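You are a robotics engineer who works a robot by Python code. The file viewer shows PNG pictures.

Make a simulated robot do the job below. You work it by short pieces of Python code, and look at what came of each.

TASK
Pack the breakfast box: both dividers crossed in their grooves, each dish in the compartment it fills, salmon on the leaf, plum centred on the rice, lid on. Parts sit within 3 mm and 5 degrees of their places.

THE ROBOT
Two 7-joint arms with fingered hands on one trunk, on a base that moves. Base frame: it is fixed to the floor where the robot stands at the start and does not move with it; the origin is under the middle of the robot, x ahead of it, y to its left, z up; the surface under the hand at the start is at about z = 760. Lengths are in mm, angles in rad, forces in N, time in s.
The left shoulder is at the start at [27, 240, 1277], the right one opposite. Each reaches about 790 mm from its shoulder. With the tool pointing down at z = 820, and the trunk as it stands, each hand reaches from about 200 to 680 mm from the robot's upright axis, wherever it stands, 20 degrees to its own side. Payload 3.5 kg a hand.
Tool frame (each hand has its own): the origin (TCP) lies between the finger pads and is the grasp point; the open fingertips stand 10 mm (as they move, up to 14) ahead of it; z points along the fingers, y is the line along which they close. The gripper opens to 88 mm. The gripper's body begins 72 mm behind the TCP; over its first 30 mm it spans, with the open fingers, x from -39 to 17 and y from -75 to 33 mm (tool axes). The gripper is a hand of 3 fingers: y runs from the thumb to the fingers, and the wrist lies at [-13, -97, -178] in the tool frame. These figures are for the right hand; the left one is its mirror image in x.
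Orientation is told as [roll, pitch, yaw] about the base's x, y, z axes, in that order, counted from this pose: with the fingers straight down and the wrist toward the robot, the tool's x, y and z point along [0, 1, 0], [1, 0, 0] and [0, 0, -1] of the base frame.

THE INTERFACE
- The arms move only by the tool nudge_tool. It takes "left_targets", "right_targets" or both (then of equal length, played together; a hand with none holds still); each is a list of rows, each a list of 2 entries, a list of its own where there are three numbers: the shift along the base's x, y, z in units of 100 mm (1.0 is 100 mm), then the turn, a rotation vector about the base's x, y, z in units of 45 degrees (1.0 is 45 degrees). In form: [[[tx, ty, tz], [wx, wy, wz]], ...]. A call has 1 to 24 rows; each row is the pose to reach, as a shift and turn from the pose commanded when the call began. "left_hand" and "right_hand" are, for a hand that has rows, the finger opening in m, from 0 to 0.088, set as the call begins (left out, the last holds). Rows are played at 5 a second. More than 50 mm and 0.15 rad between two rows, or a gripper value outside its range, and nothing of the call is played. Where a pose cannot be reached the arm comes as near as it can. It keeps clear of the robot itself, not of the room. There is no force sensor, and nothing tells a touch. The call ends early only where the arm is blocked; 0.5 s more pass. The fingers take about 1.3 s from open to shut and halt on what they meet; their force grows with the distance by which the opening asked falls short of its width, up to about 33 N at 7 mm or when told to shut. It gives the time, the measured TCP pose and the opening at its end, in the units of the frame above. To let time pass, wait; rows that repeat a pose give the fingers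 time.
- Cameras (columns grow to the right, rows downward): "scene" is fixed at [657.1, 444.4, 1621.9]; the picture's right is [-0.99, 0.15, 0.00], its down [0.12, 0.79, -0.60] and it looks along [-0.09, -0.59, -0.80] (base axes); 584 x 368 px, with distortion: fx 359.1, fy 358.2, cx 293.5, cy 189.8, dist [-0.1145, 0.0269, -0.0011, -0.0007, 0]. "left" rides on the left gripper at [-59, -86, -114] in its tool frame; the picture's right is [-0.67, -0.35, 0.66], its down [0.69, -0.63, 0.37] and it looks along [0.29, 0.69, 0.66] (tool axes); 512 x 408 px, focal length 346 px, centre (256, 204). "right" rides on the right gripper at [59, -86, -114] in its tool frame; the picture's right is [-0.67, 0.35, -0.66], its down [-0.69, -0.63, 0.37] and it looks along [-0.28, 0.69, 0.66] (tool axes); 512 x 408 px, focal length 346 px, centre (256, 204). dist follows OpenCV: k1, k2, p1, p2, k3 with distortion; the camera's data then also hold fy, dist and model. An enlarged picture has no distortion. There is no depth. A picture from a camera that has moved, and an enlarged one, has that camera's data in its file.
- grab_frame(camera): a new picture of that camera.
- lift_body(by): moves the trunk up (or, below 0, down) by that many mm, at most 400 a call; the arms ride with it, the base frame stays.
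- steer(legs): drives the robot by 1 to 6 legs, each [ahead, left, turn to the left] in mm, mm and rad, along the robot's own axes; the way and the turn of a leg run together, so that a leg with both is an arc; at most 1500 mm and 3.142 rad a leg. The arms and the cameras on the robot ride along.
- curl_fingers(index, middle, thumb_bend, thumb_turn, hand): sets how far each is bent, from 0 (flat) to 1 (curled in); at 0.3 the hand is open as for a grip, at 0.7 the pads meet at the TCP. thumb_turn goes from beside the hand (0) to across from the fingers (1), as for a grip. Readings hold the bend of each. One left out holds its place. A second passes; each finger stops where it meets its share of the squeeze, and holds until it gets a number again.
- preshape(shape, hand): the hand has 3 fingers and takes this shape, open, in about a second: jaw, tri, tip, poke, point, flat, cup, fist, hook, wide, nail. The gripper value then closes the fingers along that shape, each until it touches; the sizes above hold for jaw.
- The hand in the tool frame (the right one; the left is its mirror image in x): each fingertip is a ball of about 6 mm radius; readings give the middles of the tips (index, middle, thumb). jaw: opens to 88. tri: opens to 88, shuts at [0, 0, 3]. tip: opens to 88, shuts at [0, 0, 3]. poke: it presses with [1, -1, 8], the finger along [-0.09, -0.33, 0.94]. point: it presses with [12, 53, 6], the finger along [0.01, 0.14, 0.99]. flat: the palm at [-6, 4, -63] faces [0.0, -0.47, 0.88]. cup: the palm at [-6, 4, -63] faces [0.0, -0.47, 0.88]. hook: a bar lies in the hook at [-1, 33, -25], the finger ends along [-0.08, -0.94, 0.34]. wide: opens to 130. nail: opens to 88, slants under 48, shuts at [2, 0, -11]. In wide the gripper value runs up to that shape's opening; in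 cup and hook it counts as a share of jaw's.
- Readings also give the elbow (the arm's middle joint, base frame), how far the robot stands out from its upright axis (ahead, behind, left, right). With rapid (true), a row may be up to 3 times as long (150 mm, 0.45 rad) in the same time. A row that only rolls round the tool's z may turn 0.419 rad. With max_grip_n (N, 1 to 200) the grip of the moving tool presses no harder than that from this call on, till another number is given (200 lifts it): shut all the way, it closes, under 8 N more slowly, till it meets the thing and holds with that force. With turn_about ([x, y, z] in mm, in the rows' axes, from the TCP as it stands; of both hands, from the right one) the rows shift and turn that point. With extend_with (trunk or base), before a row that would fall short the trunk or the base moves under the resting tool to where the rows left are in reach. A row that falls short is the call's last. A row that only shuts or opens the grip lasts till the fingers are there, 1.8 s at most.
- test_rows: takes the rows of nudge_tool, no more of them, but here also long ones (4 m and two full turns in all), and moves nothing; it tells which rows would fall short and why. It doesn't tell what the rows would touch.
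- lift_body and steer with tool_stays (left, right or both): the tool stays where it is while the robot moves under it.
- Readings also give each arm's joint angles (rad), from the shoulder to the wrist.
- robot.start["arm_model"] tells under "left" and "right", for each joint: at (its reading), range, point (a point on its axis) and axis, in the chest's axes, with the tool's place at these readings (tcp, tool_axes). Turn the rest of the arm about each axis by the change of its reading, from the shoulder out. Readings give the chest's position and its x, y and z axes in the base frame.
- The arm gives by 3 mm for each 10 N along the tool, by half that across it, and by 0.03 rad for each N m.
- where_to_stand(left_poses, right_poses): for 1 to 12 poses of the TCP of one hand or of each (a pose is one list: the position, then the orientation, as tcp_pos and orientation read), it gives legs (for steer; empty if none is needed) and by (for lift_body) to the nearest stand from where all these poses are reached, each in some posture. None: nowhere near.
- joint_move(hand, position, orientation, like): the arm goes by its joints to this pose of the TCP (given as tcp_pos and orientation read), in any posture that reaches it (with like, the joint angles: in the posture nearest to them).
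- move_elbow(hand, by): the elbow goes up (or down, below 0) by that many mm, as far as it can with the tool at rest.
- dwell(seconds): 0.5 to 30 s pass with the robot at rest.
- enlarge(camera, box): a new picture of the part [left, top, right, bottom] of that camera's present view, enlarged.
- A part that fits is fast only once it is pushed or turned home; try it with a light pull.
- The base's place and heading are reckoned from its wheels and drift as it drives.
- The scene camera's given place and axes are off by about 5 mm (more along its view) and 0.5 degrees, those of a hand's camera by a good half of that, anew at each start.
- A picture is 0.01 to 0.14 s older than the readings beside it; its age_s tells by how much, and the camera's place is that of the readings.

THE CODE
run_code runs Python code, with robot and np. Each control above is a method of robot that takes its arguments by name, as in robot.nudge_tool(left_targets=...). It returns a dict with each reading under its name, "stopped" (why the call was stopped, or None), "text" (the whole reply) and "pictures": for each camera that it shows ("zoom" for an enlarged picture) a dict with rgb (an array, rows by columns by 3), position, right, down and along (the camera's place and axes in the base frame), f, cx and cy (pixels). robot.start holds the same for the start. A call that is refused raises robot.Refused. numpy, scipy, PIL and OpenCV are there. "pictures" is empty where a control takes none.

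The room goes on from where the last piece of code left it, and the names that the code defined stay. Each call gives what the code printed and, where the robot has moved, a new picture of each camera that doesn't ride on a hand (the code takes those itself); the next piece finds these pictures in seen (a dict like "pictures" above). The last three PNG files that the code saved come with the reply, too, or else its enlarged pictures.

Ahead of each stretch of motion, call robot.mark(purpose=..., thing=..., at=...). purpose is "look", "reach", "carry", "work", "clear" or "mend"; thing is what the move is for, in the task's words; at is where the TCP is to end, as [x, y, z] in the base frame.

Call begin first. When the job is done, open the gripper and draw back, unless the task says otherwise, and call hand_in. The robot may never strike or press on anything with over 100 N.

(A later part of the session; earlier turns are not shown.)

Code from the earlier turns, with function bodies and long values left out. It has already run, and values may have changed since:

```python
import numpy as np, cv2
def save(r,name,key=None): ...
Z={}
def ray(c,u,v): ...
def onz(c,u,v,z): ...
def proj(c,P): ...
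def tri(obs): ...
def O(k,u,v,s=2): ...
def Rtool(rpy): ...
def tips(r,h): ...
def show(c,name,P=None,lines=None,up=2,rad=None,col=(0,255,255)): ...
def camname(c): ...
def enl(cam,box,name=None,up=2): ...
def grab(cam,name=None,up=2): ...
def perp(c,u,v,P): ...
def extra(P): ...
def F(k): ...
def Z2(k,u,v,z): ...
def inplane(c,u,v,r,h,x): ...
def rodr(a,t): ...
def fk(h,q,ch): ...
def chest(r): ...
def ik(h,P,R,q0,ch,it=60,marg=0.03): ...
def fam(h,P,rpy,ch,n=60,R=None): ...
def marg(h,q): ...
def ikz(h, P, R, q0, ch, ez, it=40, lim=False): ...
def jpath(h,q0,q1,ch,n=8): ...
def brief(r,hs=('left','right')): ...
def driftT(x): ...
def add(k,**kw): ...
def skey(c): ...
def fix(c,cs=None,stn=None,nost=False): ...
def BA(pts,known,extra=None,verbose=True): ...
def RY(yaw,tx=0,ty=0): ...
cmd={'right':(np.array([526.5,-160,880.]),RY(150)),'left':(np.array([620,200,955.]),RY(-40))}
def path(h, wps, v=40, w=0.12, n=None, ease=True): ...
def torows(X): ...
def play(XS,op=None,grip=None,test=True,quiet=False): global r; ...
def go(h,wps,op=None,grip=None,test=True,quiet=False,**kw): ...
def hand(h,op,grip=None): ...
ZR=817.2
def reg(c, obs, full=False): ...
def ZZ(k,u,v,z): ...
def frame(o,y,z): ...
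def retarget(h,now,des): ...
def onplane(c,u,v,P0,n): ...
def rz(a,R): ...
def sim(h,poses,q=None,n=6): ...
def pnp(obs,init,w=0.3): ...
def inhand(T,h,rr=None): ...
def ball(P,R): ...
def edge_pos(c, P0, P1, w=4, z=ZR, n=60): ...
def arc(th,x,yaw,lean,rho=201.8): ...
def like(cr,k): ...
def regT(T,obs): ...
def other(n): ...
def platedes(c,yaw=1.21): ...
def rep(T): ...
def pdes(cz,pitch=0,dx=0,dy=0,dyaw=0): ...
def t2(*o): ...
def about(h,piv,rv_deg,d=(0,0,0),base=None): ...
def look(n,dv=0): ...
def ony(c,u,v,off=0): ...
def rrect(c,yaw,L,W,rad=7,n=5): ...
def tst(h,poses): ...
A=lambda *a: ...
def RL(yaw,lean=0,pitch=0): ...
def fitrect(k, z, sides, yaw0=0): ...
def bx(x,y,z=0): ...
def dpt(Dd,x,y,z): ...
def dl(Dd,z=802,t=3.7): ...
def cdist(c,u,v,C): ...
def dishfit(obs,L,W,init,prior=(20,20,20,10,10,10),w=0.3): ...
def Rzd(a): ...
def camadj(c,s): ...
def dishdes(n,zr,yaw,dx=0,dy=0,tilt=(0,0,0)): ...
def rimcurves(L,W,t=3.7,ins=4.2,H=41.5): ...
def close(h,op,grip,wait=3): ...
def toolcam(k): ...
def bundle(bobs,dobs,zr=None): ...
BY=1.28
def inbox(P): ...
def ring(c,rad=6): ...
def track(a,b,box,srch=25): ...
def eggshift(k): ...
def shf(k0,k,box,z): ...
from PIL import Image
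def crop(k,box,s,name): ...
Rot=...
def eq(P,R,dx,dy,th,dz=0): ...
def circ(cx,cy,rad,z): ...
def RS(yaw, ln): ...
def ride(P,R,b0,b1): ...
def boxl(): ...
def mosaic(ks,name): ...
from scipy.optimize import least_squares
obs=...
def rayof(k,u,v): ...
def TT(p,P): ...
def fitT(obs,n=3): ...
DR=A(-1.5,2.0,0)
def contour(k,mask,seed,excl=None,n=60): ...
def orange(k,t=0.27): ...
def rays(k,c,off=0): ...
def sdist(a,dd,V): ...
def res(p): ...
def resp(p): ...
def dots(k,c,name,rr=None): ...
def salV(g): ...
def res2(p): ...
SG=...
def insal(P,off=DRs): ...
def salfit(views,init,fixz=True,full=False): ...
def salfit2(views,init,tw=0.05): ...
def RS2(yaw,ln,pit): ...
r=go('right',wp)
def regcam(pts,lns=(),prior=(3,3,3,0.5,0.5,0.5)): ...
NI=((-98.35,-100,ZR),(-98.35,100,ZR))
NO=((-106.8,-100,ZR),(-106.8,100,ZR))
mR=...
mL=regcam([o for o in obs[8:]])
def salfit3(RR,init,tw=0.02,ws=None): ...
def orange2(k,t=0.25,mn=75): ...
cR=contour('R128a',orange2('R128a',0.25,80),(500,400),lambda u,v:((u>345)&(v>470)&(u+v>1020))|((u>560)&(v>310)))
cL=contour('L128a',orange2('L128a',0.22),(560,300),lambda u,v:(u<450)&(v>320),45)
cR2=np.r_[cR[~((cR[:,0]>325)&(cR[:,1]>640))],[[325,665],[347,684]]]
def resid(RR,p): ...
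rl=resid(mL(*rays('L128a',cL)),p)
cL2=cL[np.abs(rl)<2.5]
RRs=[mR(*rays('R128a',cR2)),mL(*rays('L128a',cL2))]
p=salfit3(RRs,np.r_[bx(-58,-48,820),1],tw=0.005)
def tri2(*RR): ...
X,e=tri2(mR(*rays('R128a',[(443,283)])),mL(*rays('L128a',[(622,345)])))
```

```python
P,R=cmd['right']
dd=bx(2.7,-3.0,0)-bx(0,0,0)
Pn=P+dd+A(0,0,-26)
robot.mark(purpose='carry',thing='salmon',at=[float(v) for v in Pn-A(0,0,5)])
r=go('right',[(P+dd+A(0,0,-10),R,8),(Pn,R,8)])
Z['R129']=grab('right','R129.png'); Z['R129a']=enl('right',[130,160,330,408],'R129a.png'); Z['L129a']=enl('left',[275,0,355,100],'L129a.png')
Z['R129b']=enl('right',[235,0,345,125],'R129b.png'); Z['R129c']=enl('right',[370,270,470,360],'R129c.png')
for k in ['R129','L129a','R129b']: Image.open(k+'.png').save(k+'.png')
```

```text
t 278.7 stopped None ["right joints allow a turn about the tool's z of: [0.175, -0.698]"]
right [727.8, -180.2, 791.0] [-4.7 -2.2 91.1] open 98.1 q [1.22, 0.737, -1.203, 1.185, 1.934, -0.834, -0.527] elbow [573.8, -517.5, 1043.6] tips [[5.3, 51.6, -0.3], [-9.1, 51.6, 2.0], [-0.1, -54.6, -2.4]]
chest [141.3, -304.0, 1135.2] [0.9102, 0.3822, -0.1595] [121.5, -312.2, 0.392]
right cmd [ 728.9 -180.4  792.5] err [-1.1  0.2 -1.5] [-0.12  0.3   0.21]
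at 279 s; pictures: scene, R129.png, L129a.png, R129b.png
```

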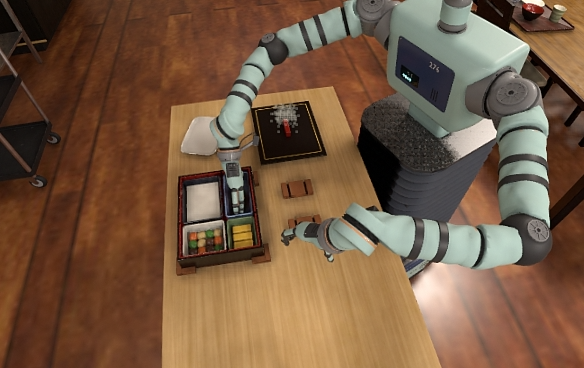

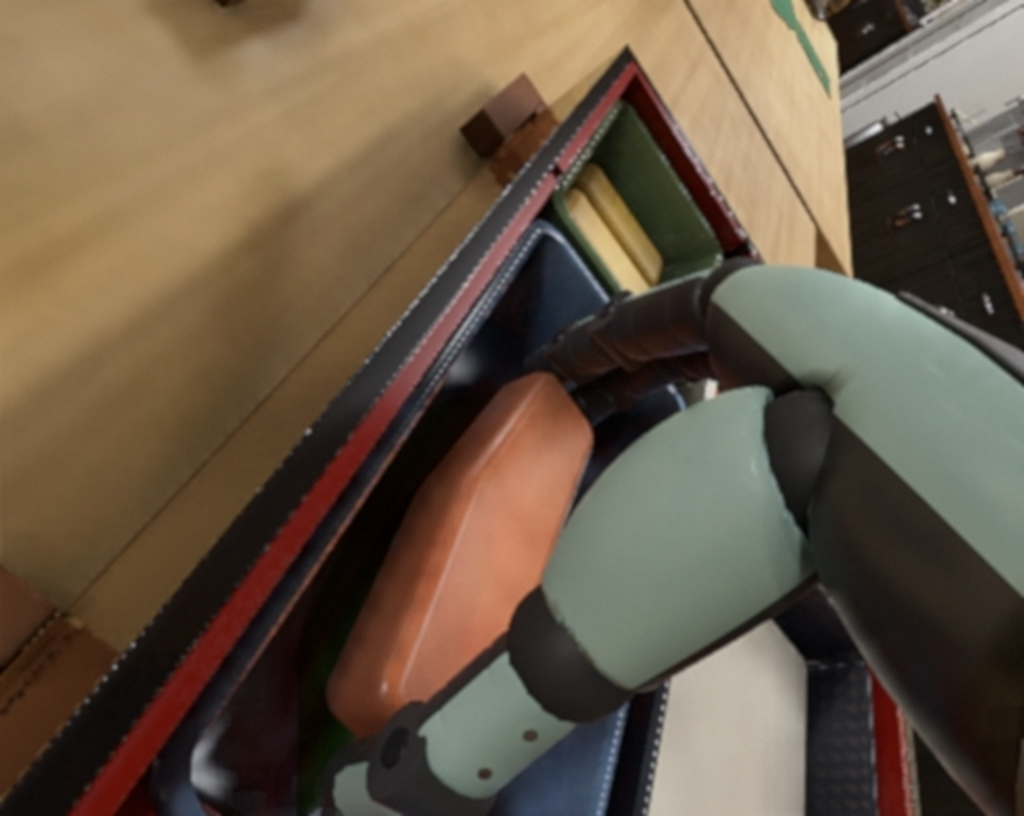

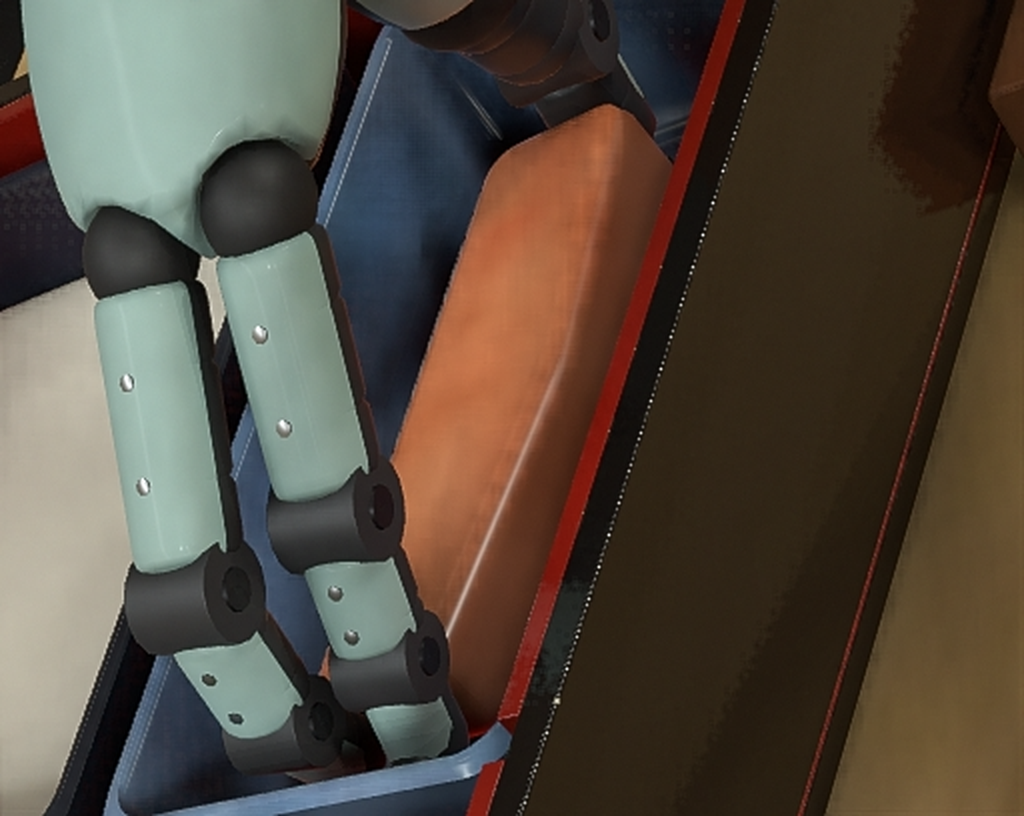

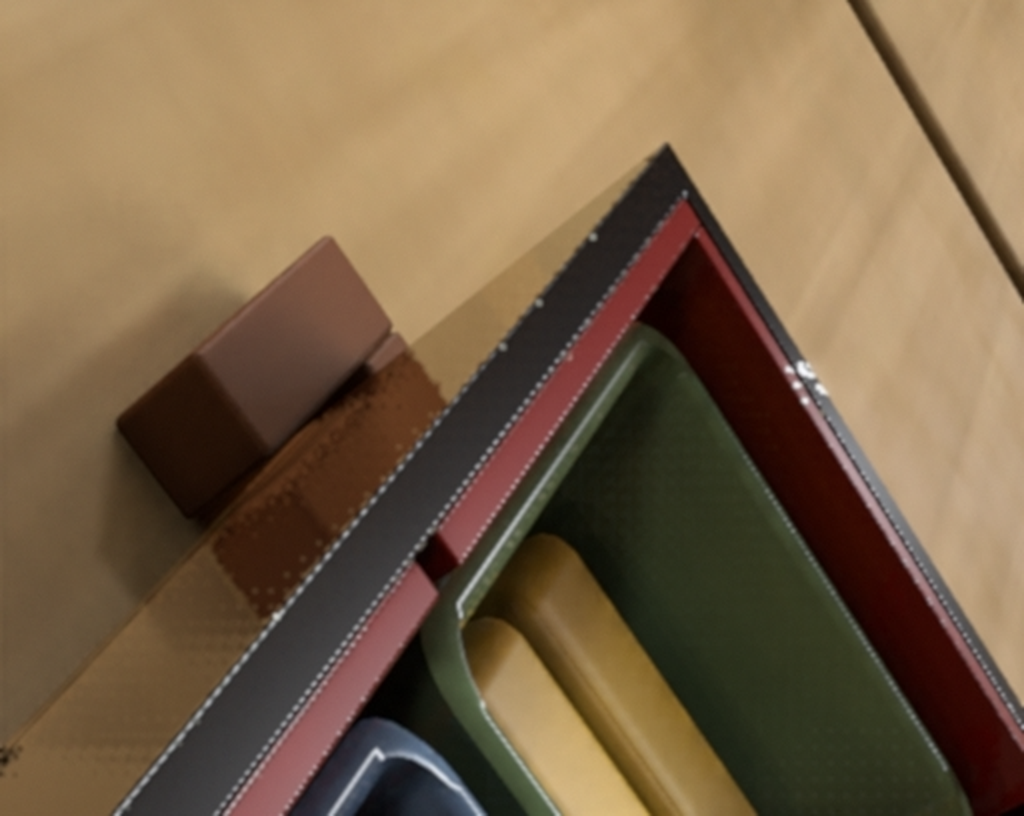

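```python
FI=((98.35,-100,ZR),(98.35,100,ZR))
mR2=regcam([('R129b',668,143,(-106.8,136.6,ZR)),('R129b',696,238,(-98.35,128.35,ZR)),('R129b',448.5,579,(-98.35,28.3,ZR))],
          [('R129',112,812,*NI),('R129',300,540,*NI),('R129',2,803,*NO),('R129',308,431,*NO),('R129',906,800,*FI)],prior=(3,3,3,0.15,0.15,0.15))
cR=contour('R129a',orange2('R129a',0.25,70),(500,400),lambda u,v:((u>300)&(v>470)&(u+v>950))|((u>560)&(v>310)))
cL=contour('L129a',orange2('L129a',0.22,80),(520,300),lambda u,v:(v>445)|((u>560)&(v>150)),30)
RRs=[mR2(*rays('R129a',cR)),mL(*rays('L129a',cL))]
p2=salfit3(RRs,np.r_[bx(-58.7,-50,790),1],tw=0.005)
dots('R129a',cR,'o1.png',resid(RRs[0],p2)); dots('L129a',cL,'o2.png',resid(RRs[1],p2))
a,dd=mR(*rays('R128a',[(522,262)])); a2,dd2=mR2(*rays('R129a',[(522,262)]))
c1=mR(np.array([F('R128a')['position']]),np.zeros((1,3)))[0][0]; c2=mR2(np.array([F('R129a')['position']]),np.zeros((1,3)))[0][0]
print('camera moved',(c2-c1).round(1),'-> salmon',inbox(p[:3]+c2-c1).round(1))
```

```text
regcam [ 0.3  -1.49  1.87 -0.09 -0.11  0.06] max res 0.43
fit box [-52.7 -53.2 785.5] yaw,pitch,roll [3.9 3.1 1.6] scale [1.07 0.97] res 0.34 1.25
camera moved [  2.7  -3.  -27.5] -> salmon [-58.  -48.9 790.8]
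at 279 s; pictures: o1.png, o2.png
```

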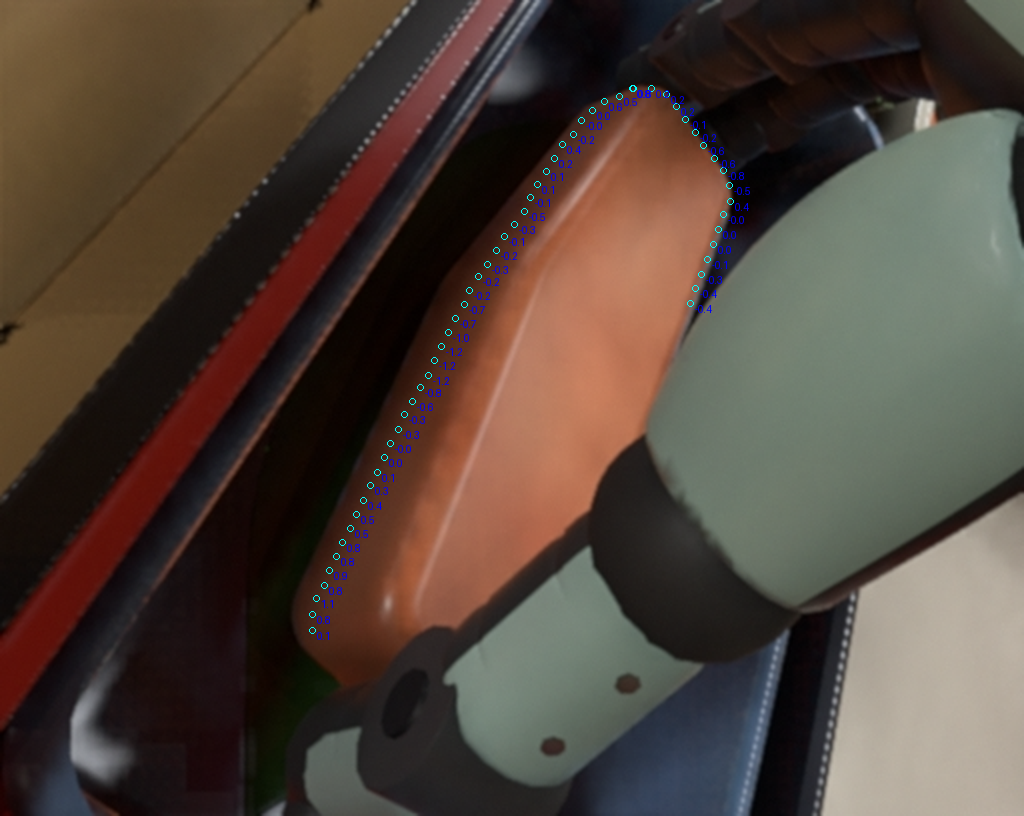

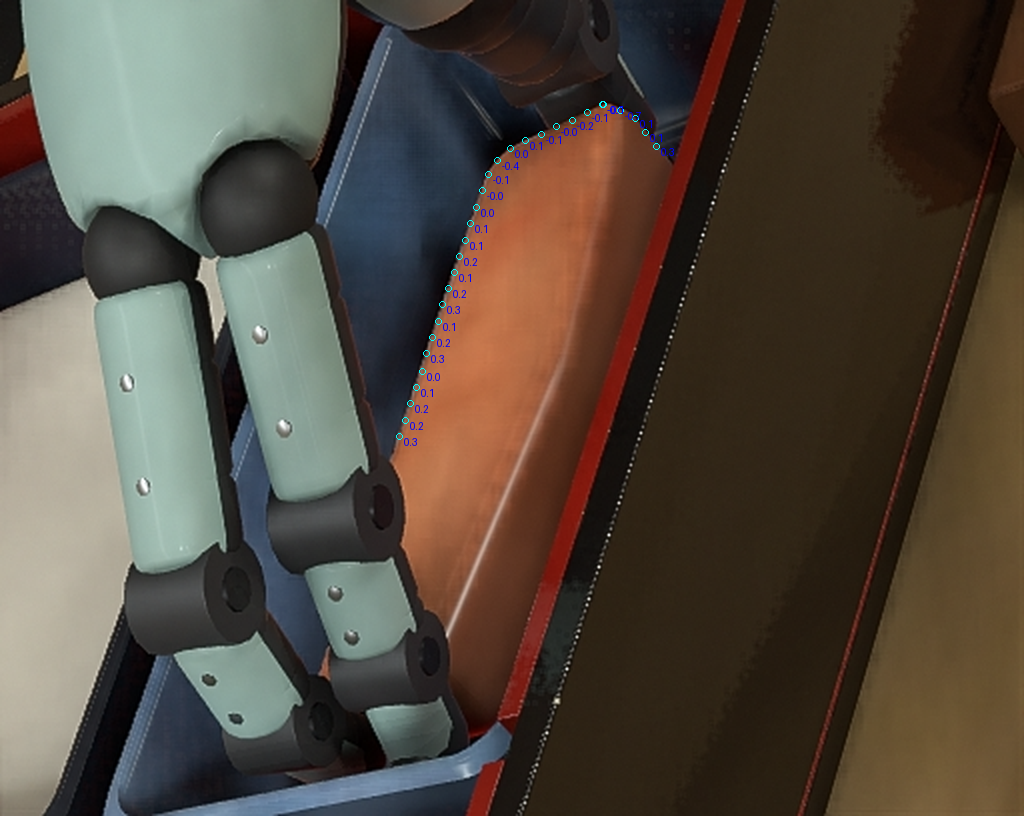

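```python
RRs=[mR2(*rays('R129a',cR2)),mL(*rays('L129a',cL))]
p2=salfit3(RRs,np.r_[bx(-58.7,-50,790),1],tw=0.005)
```

```text
fit box [-58.8 -49.9 791.6] yaw,pitch,roll [-0.1 -0.   3.8] scale [0.88 0.97] res 0.15 0.86
at 279 s; pictures: none, as the robot has not moved
```

```python
P,R=cmd['right']
r=go('right',[(P+A(0.4,0,-5.5),R,2.5)])
Z['R130']=grab('right','R130.png'); Z['L130a']=enl('left',[275,0,355,100],'L130a.png')
print(track(Z['R129'],Z['R130'],(470,400,590,520)),track(Z['R129'],Z['R130'],(330,640,420,720)),track(Z['L129a'],Z['L130a'],(470,90,660,250)))
```

```text
t 279.7 stopped None ["right joints allow a turn about the tool's z of: [0.175, -0.698]"]
right [729.2, -179.8, 786.7] [-4.8 -2.2 91.1] open 98.1 q [1.211, 0.731, -1.201, 1.176, 1.934, -0.831, -0.539] elbow [567.6, -515.5, 1042.5] tips [[5.3, 51.6, -0.3], [-9.1, 51.6, 2.0], [-0.1, -54.6, -2.4]]
chest [141.2, -304.1, 1135.2] [0.9102, 0.3822, -0.1594] [121.5, -312.2, 0.392]
right cmd [ 729.3 -180.4  787. ] err [-0.1  0.6 -0.3] [-0.12  0.19  0.21]
(np.float64(3.2985376119613647), np.float64(-2.9272290468215942), np.float32(0.9731826)) (np.float64(-0.7339788675308228), np.float64(1.0525994896888733), np.float32(0.9777821)) (np.float64(12.149932965636253), np.float64(17.871462002396584), np.float32(0.9690117))
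at 280 s; pictures: scene, R130.png, L130a.png
```

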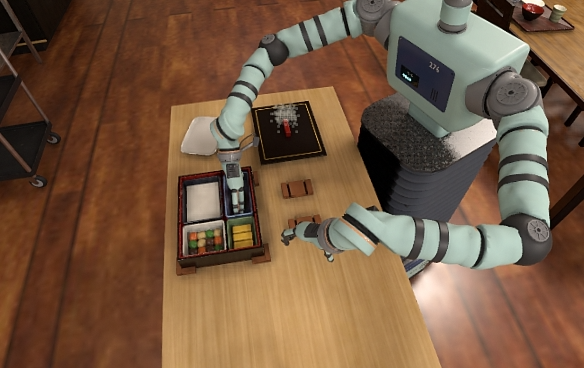

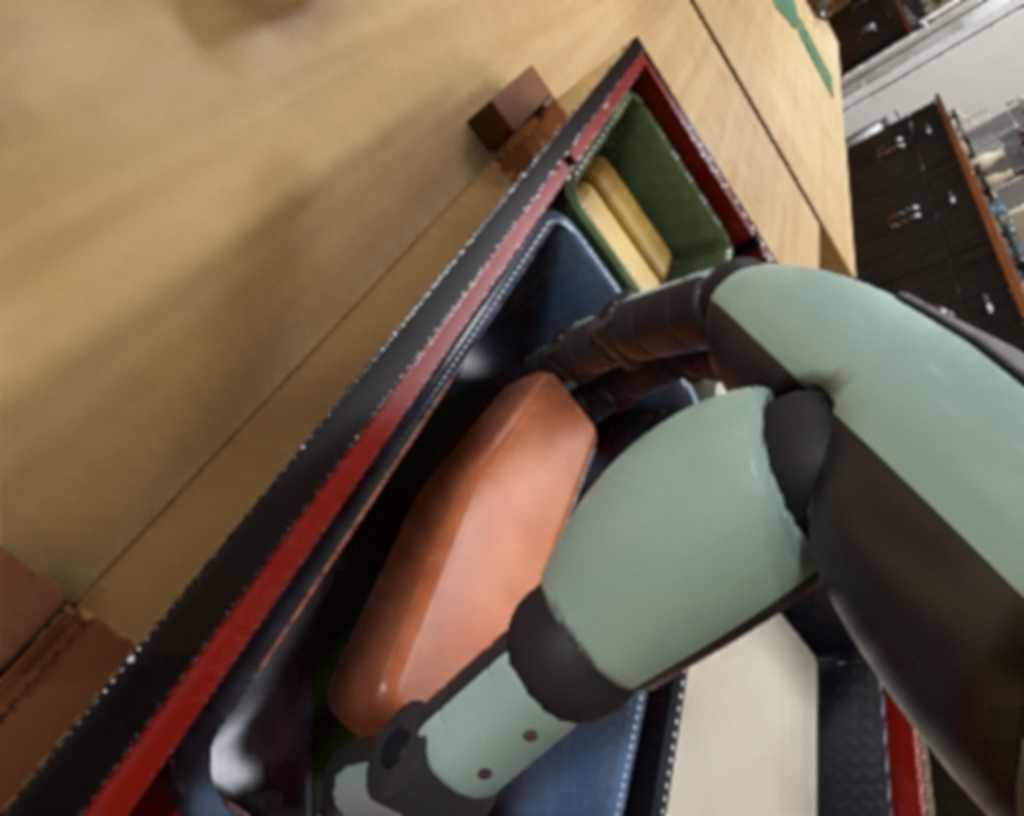

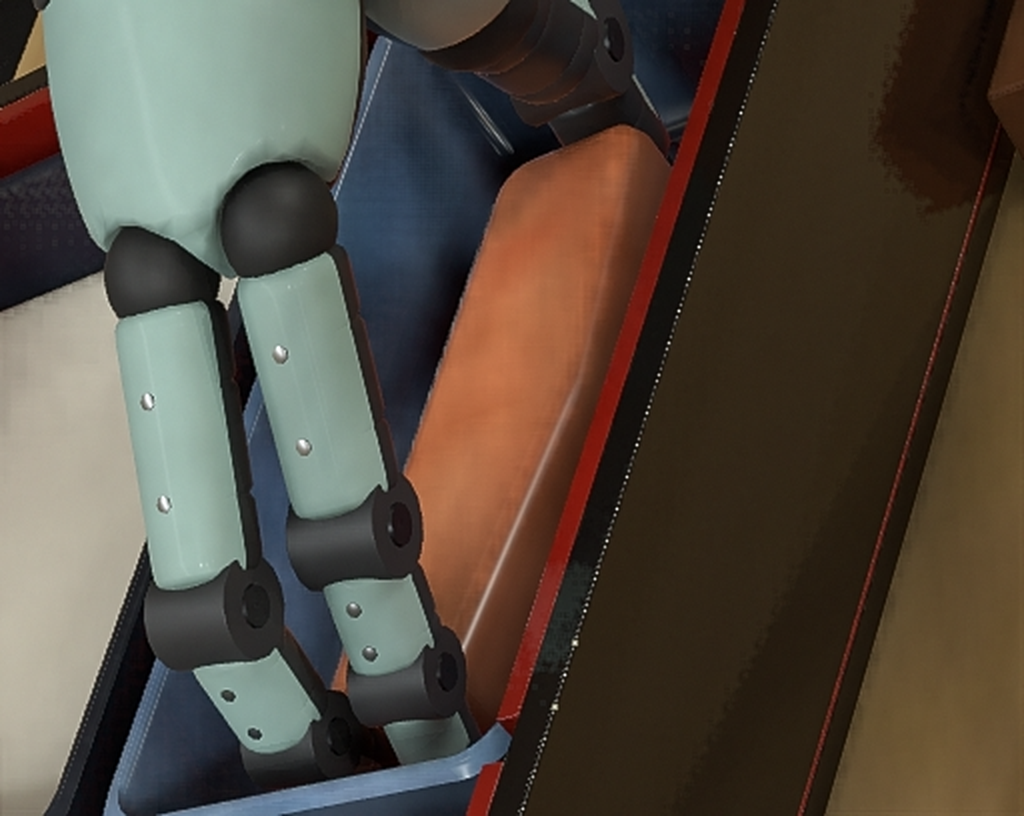

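```python
P,R=cmd['right']
robot.mark(purpose='clear',thing='salmon',at=[float(v) for v in P+A(0,0,60)])
r=go('right',[(P+A(0,0.5,0),R,0.13)],op=108)
print([inbox(t-DR).round(1) for t in tips(r,'right')])
Z['R131']=grab('right','R131.png'); Z['L131a']=enl('left',[275,0,355,100],'L131a.png')
```

```text
t 281.6 stopped None ["right joints allow a turn about the tool's z of: [0.175, -0.698]"]
right [727.3, -179.9, 788.3] [-4.7 -2.2 91.1] open 106.5 q [1.213, 0.73, -1.203, 1.178, 1.93, -0.829, -0.532] elbow [569.9, -512.7, 1040.4] tips [[6.6, 59.3, -3.5], [-9.7, 58.7, -1.9], [0.1, -60.1, -3.8]]
chest [141.3, -304.3, 1135.2] [0.9102, 0.3822, -0.1594] [121.5, -312.2, 0.392]
right cmd [ 729.3 -179.9  787. ] err [-2.   0.   1.3] [-0.12  0.3   0.21]
[array([-63. ,   8.6, 793.5]), array([-46.6,   8. , 793.2]), array([ -56.9, -110.8,  789.8])]
at 282 s; pictures: scene, R131.png, L131a.png
```

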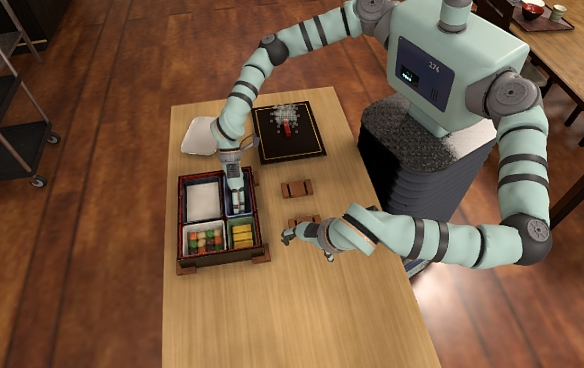

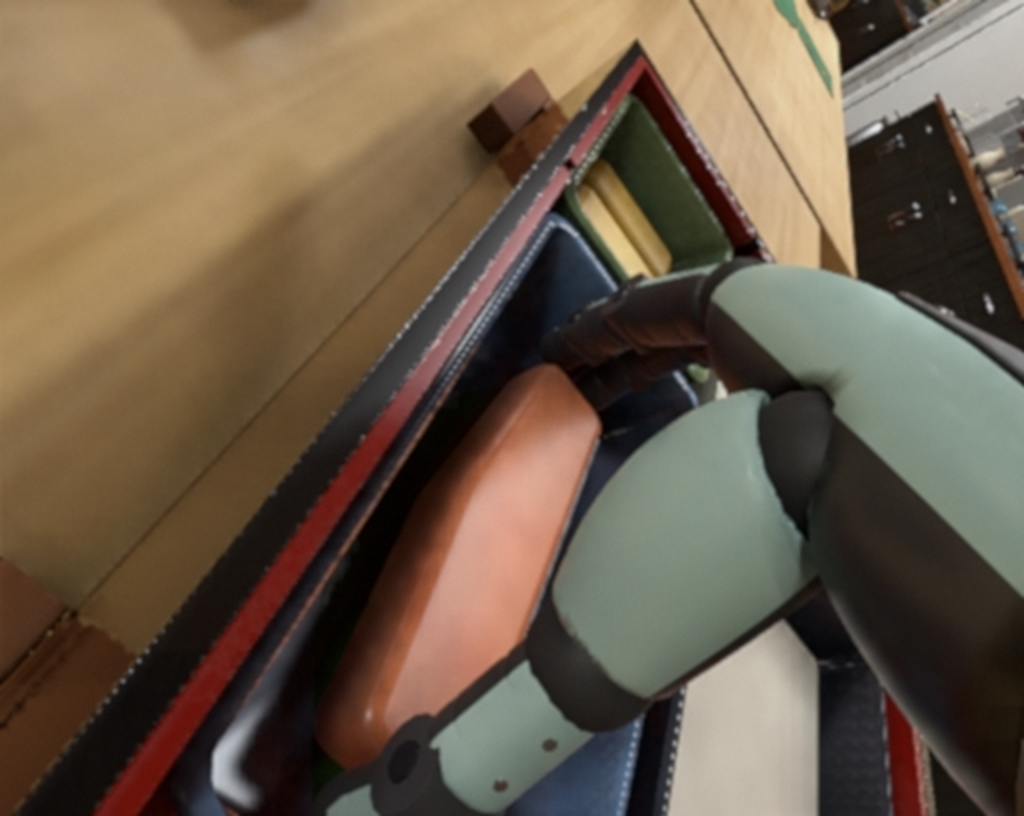

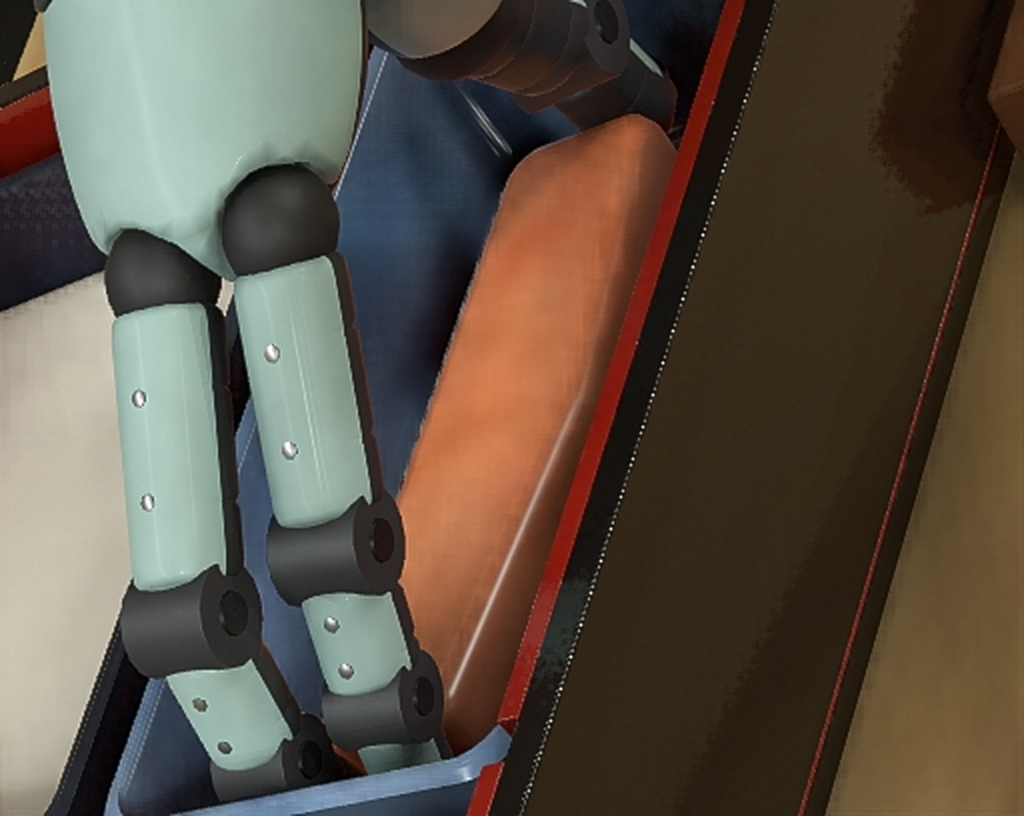

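```python
P,R=cmd['right']
r=go('right',[(P+A(0,0,14),R,5),(P+A(0,0,45),R,16),(P+A(22,-75,82),RS2(80,3,-1),30)])
Z['R132']=grab('right','R132.png'); Z['S132']=enl('scene',[214,163,262,222],'S132.png'); Z['L132a']=enl('left',[275,0,355,100],'L132a.png')
```

```text
t 283.8 stopped None ["right joints allow a turn about the tool's z of: [2.269, -1.222]"]
right [749.2, -254.7, 870.1] [-2.7 -1.1 80.3] open 107.2 q [1.304, 1.045, -1.244, 1.443, 1.97, -0.864, -0.25] elbow [574.2, -589.3, 1105.7] tips [[6.6, 59.3, -3.5], [-9.3, 60.0, -2.8], [0.1, -60.1, -3.8]]
chest [141.3, -304.3, 1134.9] [0.9101, 0.3823, -0.1597] [121.5, -312.2, 0.392]
right cmd [ 751.3 -254.9  869. ] err [-2.1  0.2  1.1] [0.2  0.28 0.22]
at 284 s; pictures: scene, R132.png, S132.png, L132a.png
```

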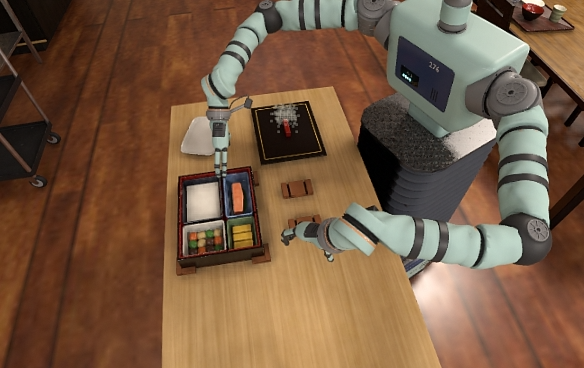

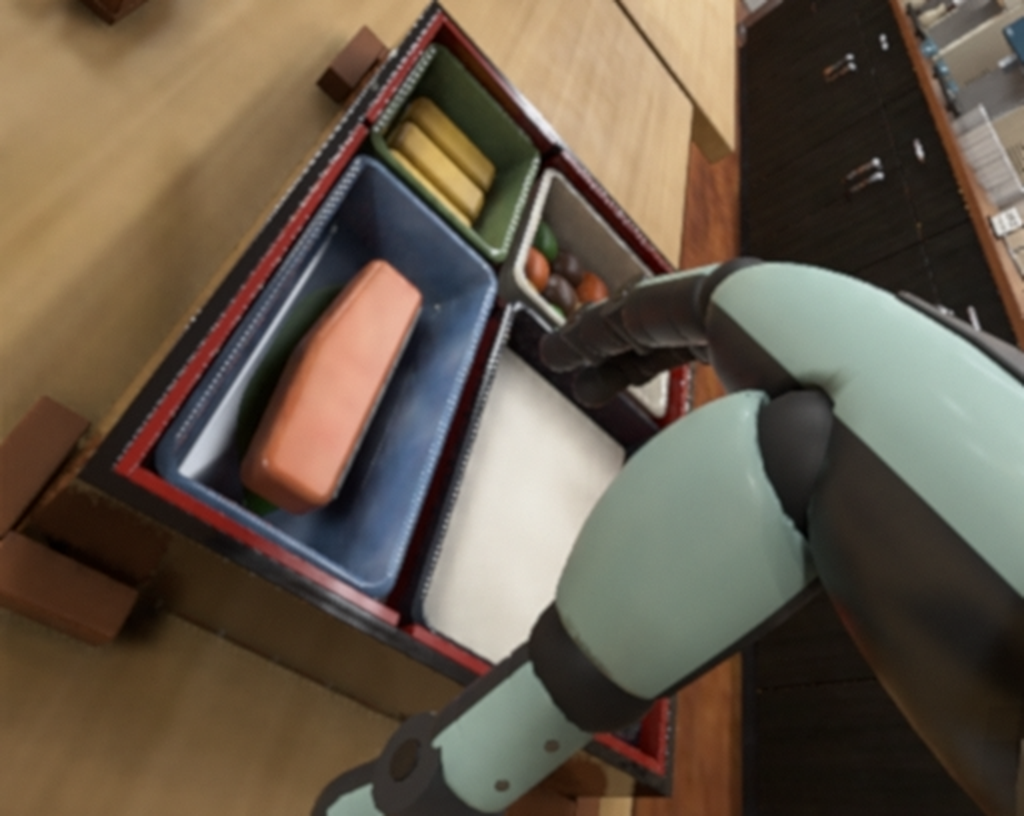

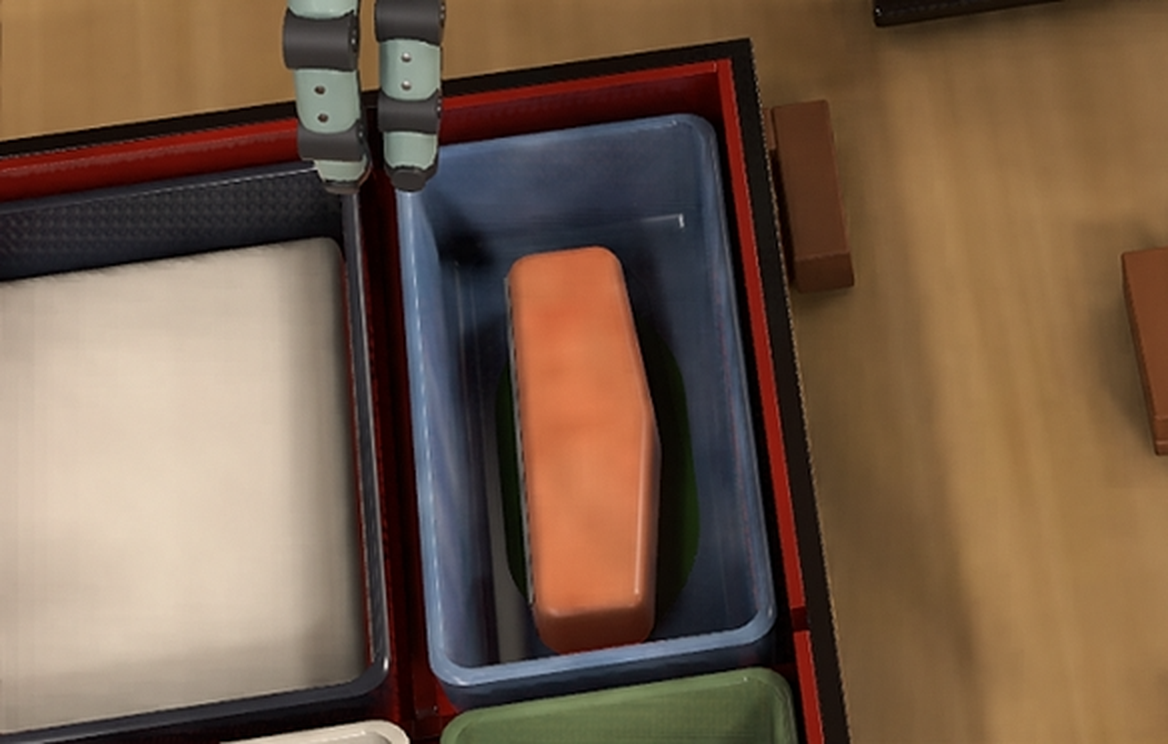

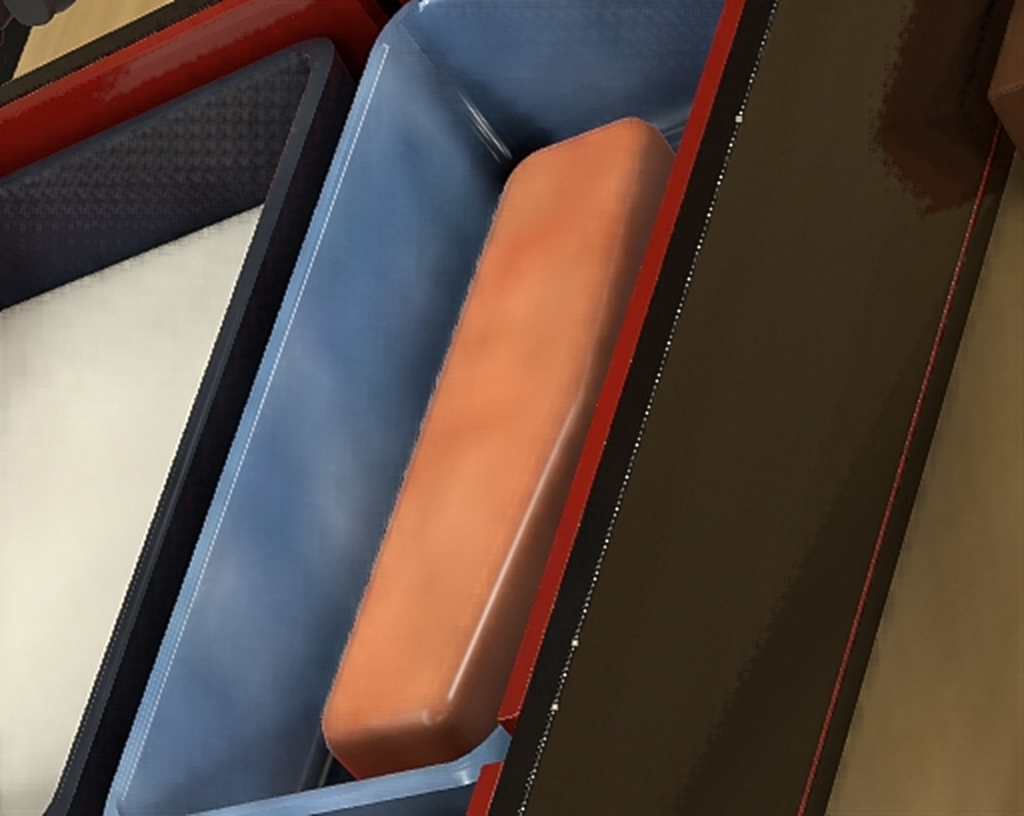

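```python
print('leaf far',shf('S108','S132',(560,95,730,150),809),'leaf near L',shf('S108','S132',(415,620,500,690),809),'near R',shf('S108','S132',(700,580,785,650),809),'box',shf('S108','S132',(690,25,770,85),817),'rice',shf('S108','S132',(300,640,400,710),809))
Z['R132a']=enl('right',[50,60,270,310],'R132a.png'); Z['R132b']=enl('right',[160,0,300,110],'R132b.png'); Z['R132c']=enl('right',[170,280,360,408],'R132c.png')
```

```text
leaf far (array([0.1, 0.6, 0. ]), 0.956) leaf near L (array([-0.2,  1.2,  0. ]), 0.837) near R (array([-0.2,  0.9,  0. ]), 0.971) box (array([0., 0., 0.]), 0.974) rice (array([0., 0., 0.]), 0.996)
at 284 s; pictures: R132a.png, R132b.png, R132c.png
```

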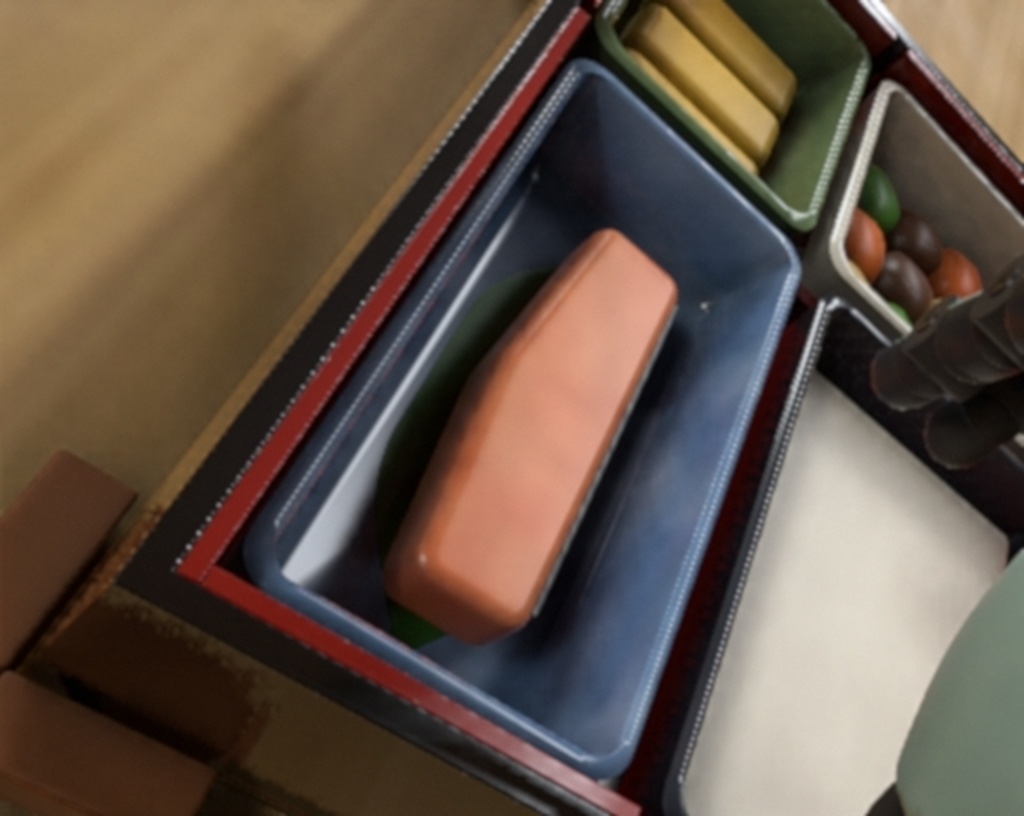

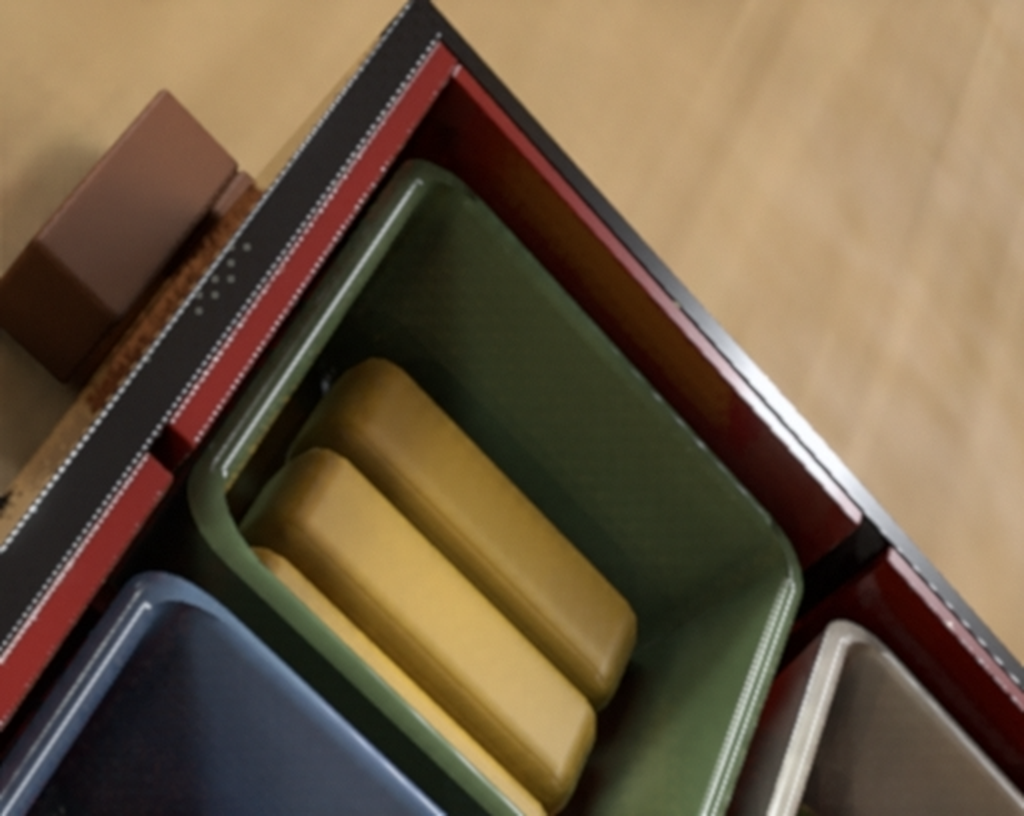

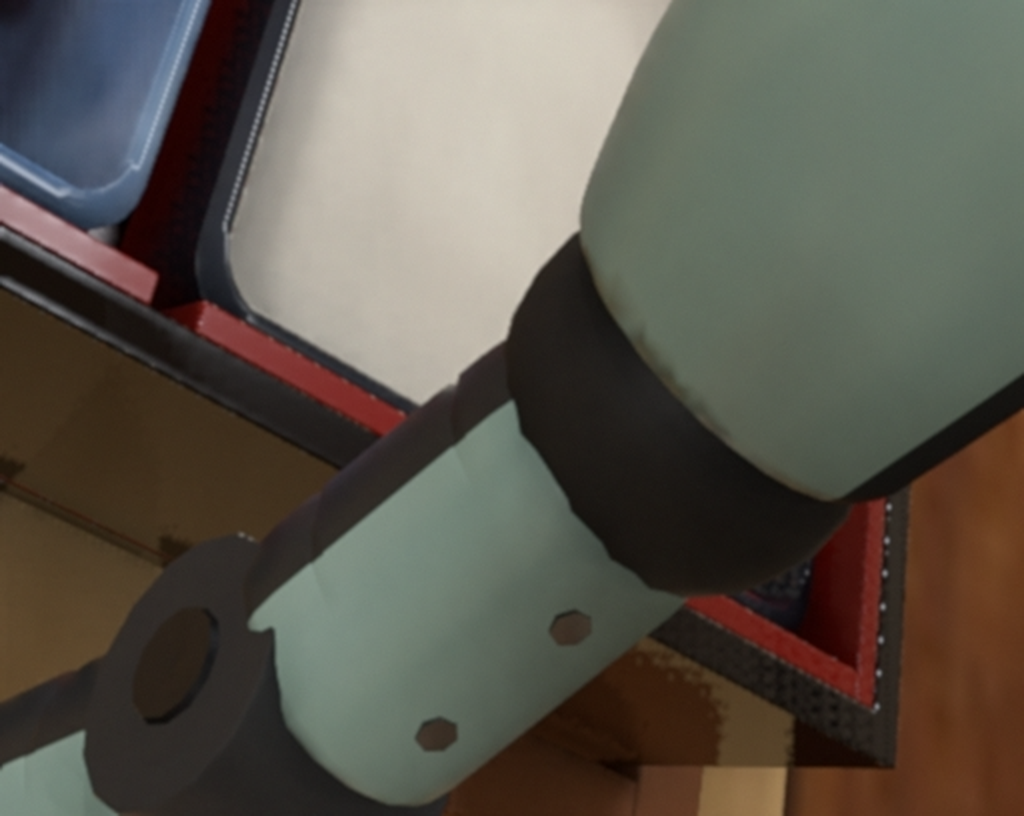

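```python
mR3=regcam([('R132a',216,567,(-98.35,-128.35,ZR)),('R132a',178,571,(-101.6,-131.6,ZR)),('R132b',454,77,(-98.35,128.35,ZR)),('R132b',181.5,460.5,(-98.35,28.3,ZR)),('R132b',872,539,(-18.1,128.35,ZR)),
            ('R132c',182.5,289,(-18.1,-128.35,ZR)),('R132c',857,669,(98.35,-128.35,ZR)),('R132c',896,768,(106.8,-136.6,ZR))])
def onzz(RR,z):
    a,dd=RR; return np.array([inbox(P) for P in a+dd*((z-a[:,2])/dd[:,2])[:,None]]).round(1)
for z in [809,808]:
    print(z,'R +y outer',onzz(mR3(*rays('R132a',[(620,81),(700,156),(770,222)])),z)[:,1],'R -y outer',onzz(mR3(*rays('R132a',[(300,610),(450,691),(570,762)])),z)[:,1],
      'R +x outer',onzz(mR3(*rays('R132a',[(795,300),(720,520),(645,735)])),z)[:,0],'R -x outer',onzz(mR3(*rays('R132a',[(550,85),(260,510)])),z)[:,0])
    print('  S -y outer',onzz(rays('S132',[(460,143),(660,116)]),z)[:,1],'S +y inner',onzz(rays('S132',[(500,662),(700,633)]),z)[:,1])
cR=contour('R132a',orange2('R132a',0.2,45),(540,450),n=50)
cS=contour('S132',orange2('S132',0.22,50),(580,450),lambda u,v:v>640,40)
cL=contour('L132a',orange2('L132a',0.22,60),(500,400),lambda u,v:((u>470)&(v>150)&(u+0.3*v>680))|(v>745),40)
RRs=[mR3(*rays('R132a',cR)),rays('S132',cS),mL(*rays('L132a',cL))]
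p3=salfit3(RRs,np.r_[bx(-58.7,-50,787),1],tw=0.005)
dots('R132a',cR,'o1.png',resid(RRs[0],p3)); dots('S132',cS,'o2.png',resid(RRs[1],p3)); dots('L132a',cL,'o3.png',resid(RRs[2],p3))
```

```text
regcam [ 0.4  -2.21  0.69 -0.04 -0.06 -0.1 ] max res 0.54
809 R +y outer [26.5 26.4 26.2] R -y outer [-124.1 -123.5 -123.8] R +x outer [-20.2 -20.2 -20.5] R -x outer [-96.3 -96.5]
  S -y outer [-124.1 -123.8] S +y inner [21.9 22.2]
808 R +y outer [27.8 27.7 27.5] R -y outer [-123.7 -123.  -123.4] R +x outer [-19.7 -19.6 -19.9] R -x outer [-96.1 -96.4]
  S -y outer [-124.9 -124.7] S +y inner [21.2 21.5]
fit box [-58.3 -48.7 787.3] yaw,pitch,roll [-0.8  0.3  4.1] scale [1.01 0.96] res 1.06 16.91
at 284 s; pictures: o1.png, o2.png, o3.png
```

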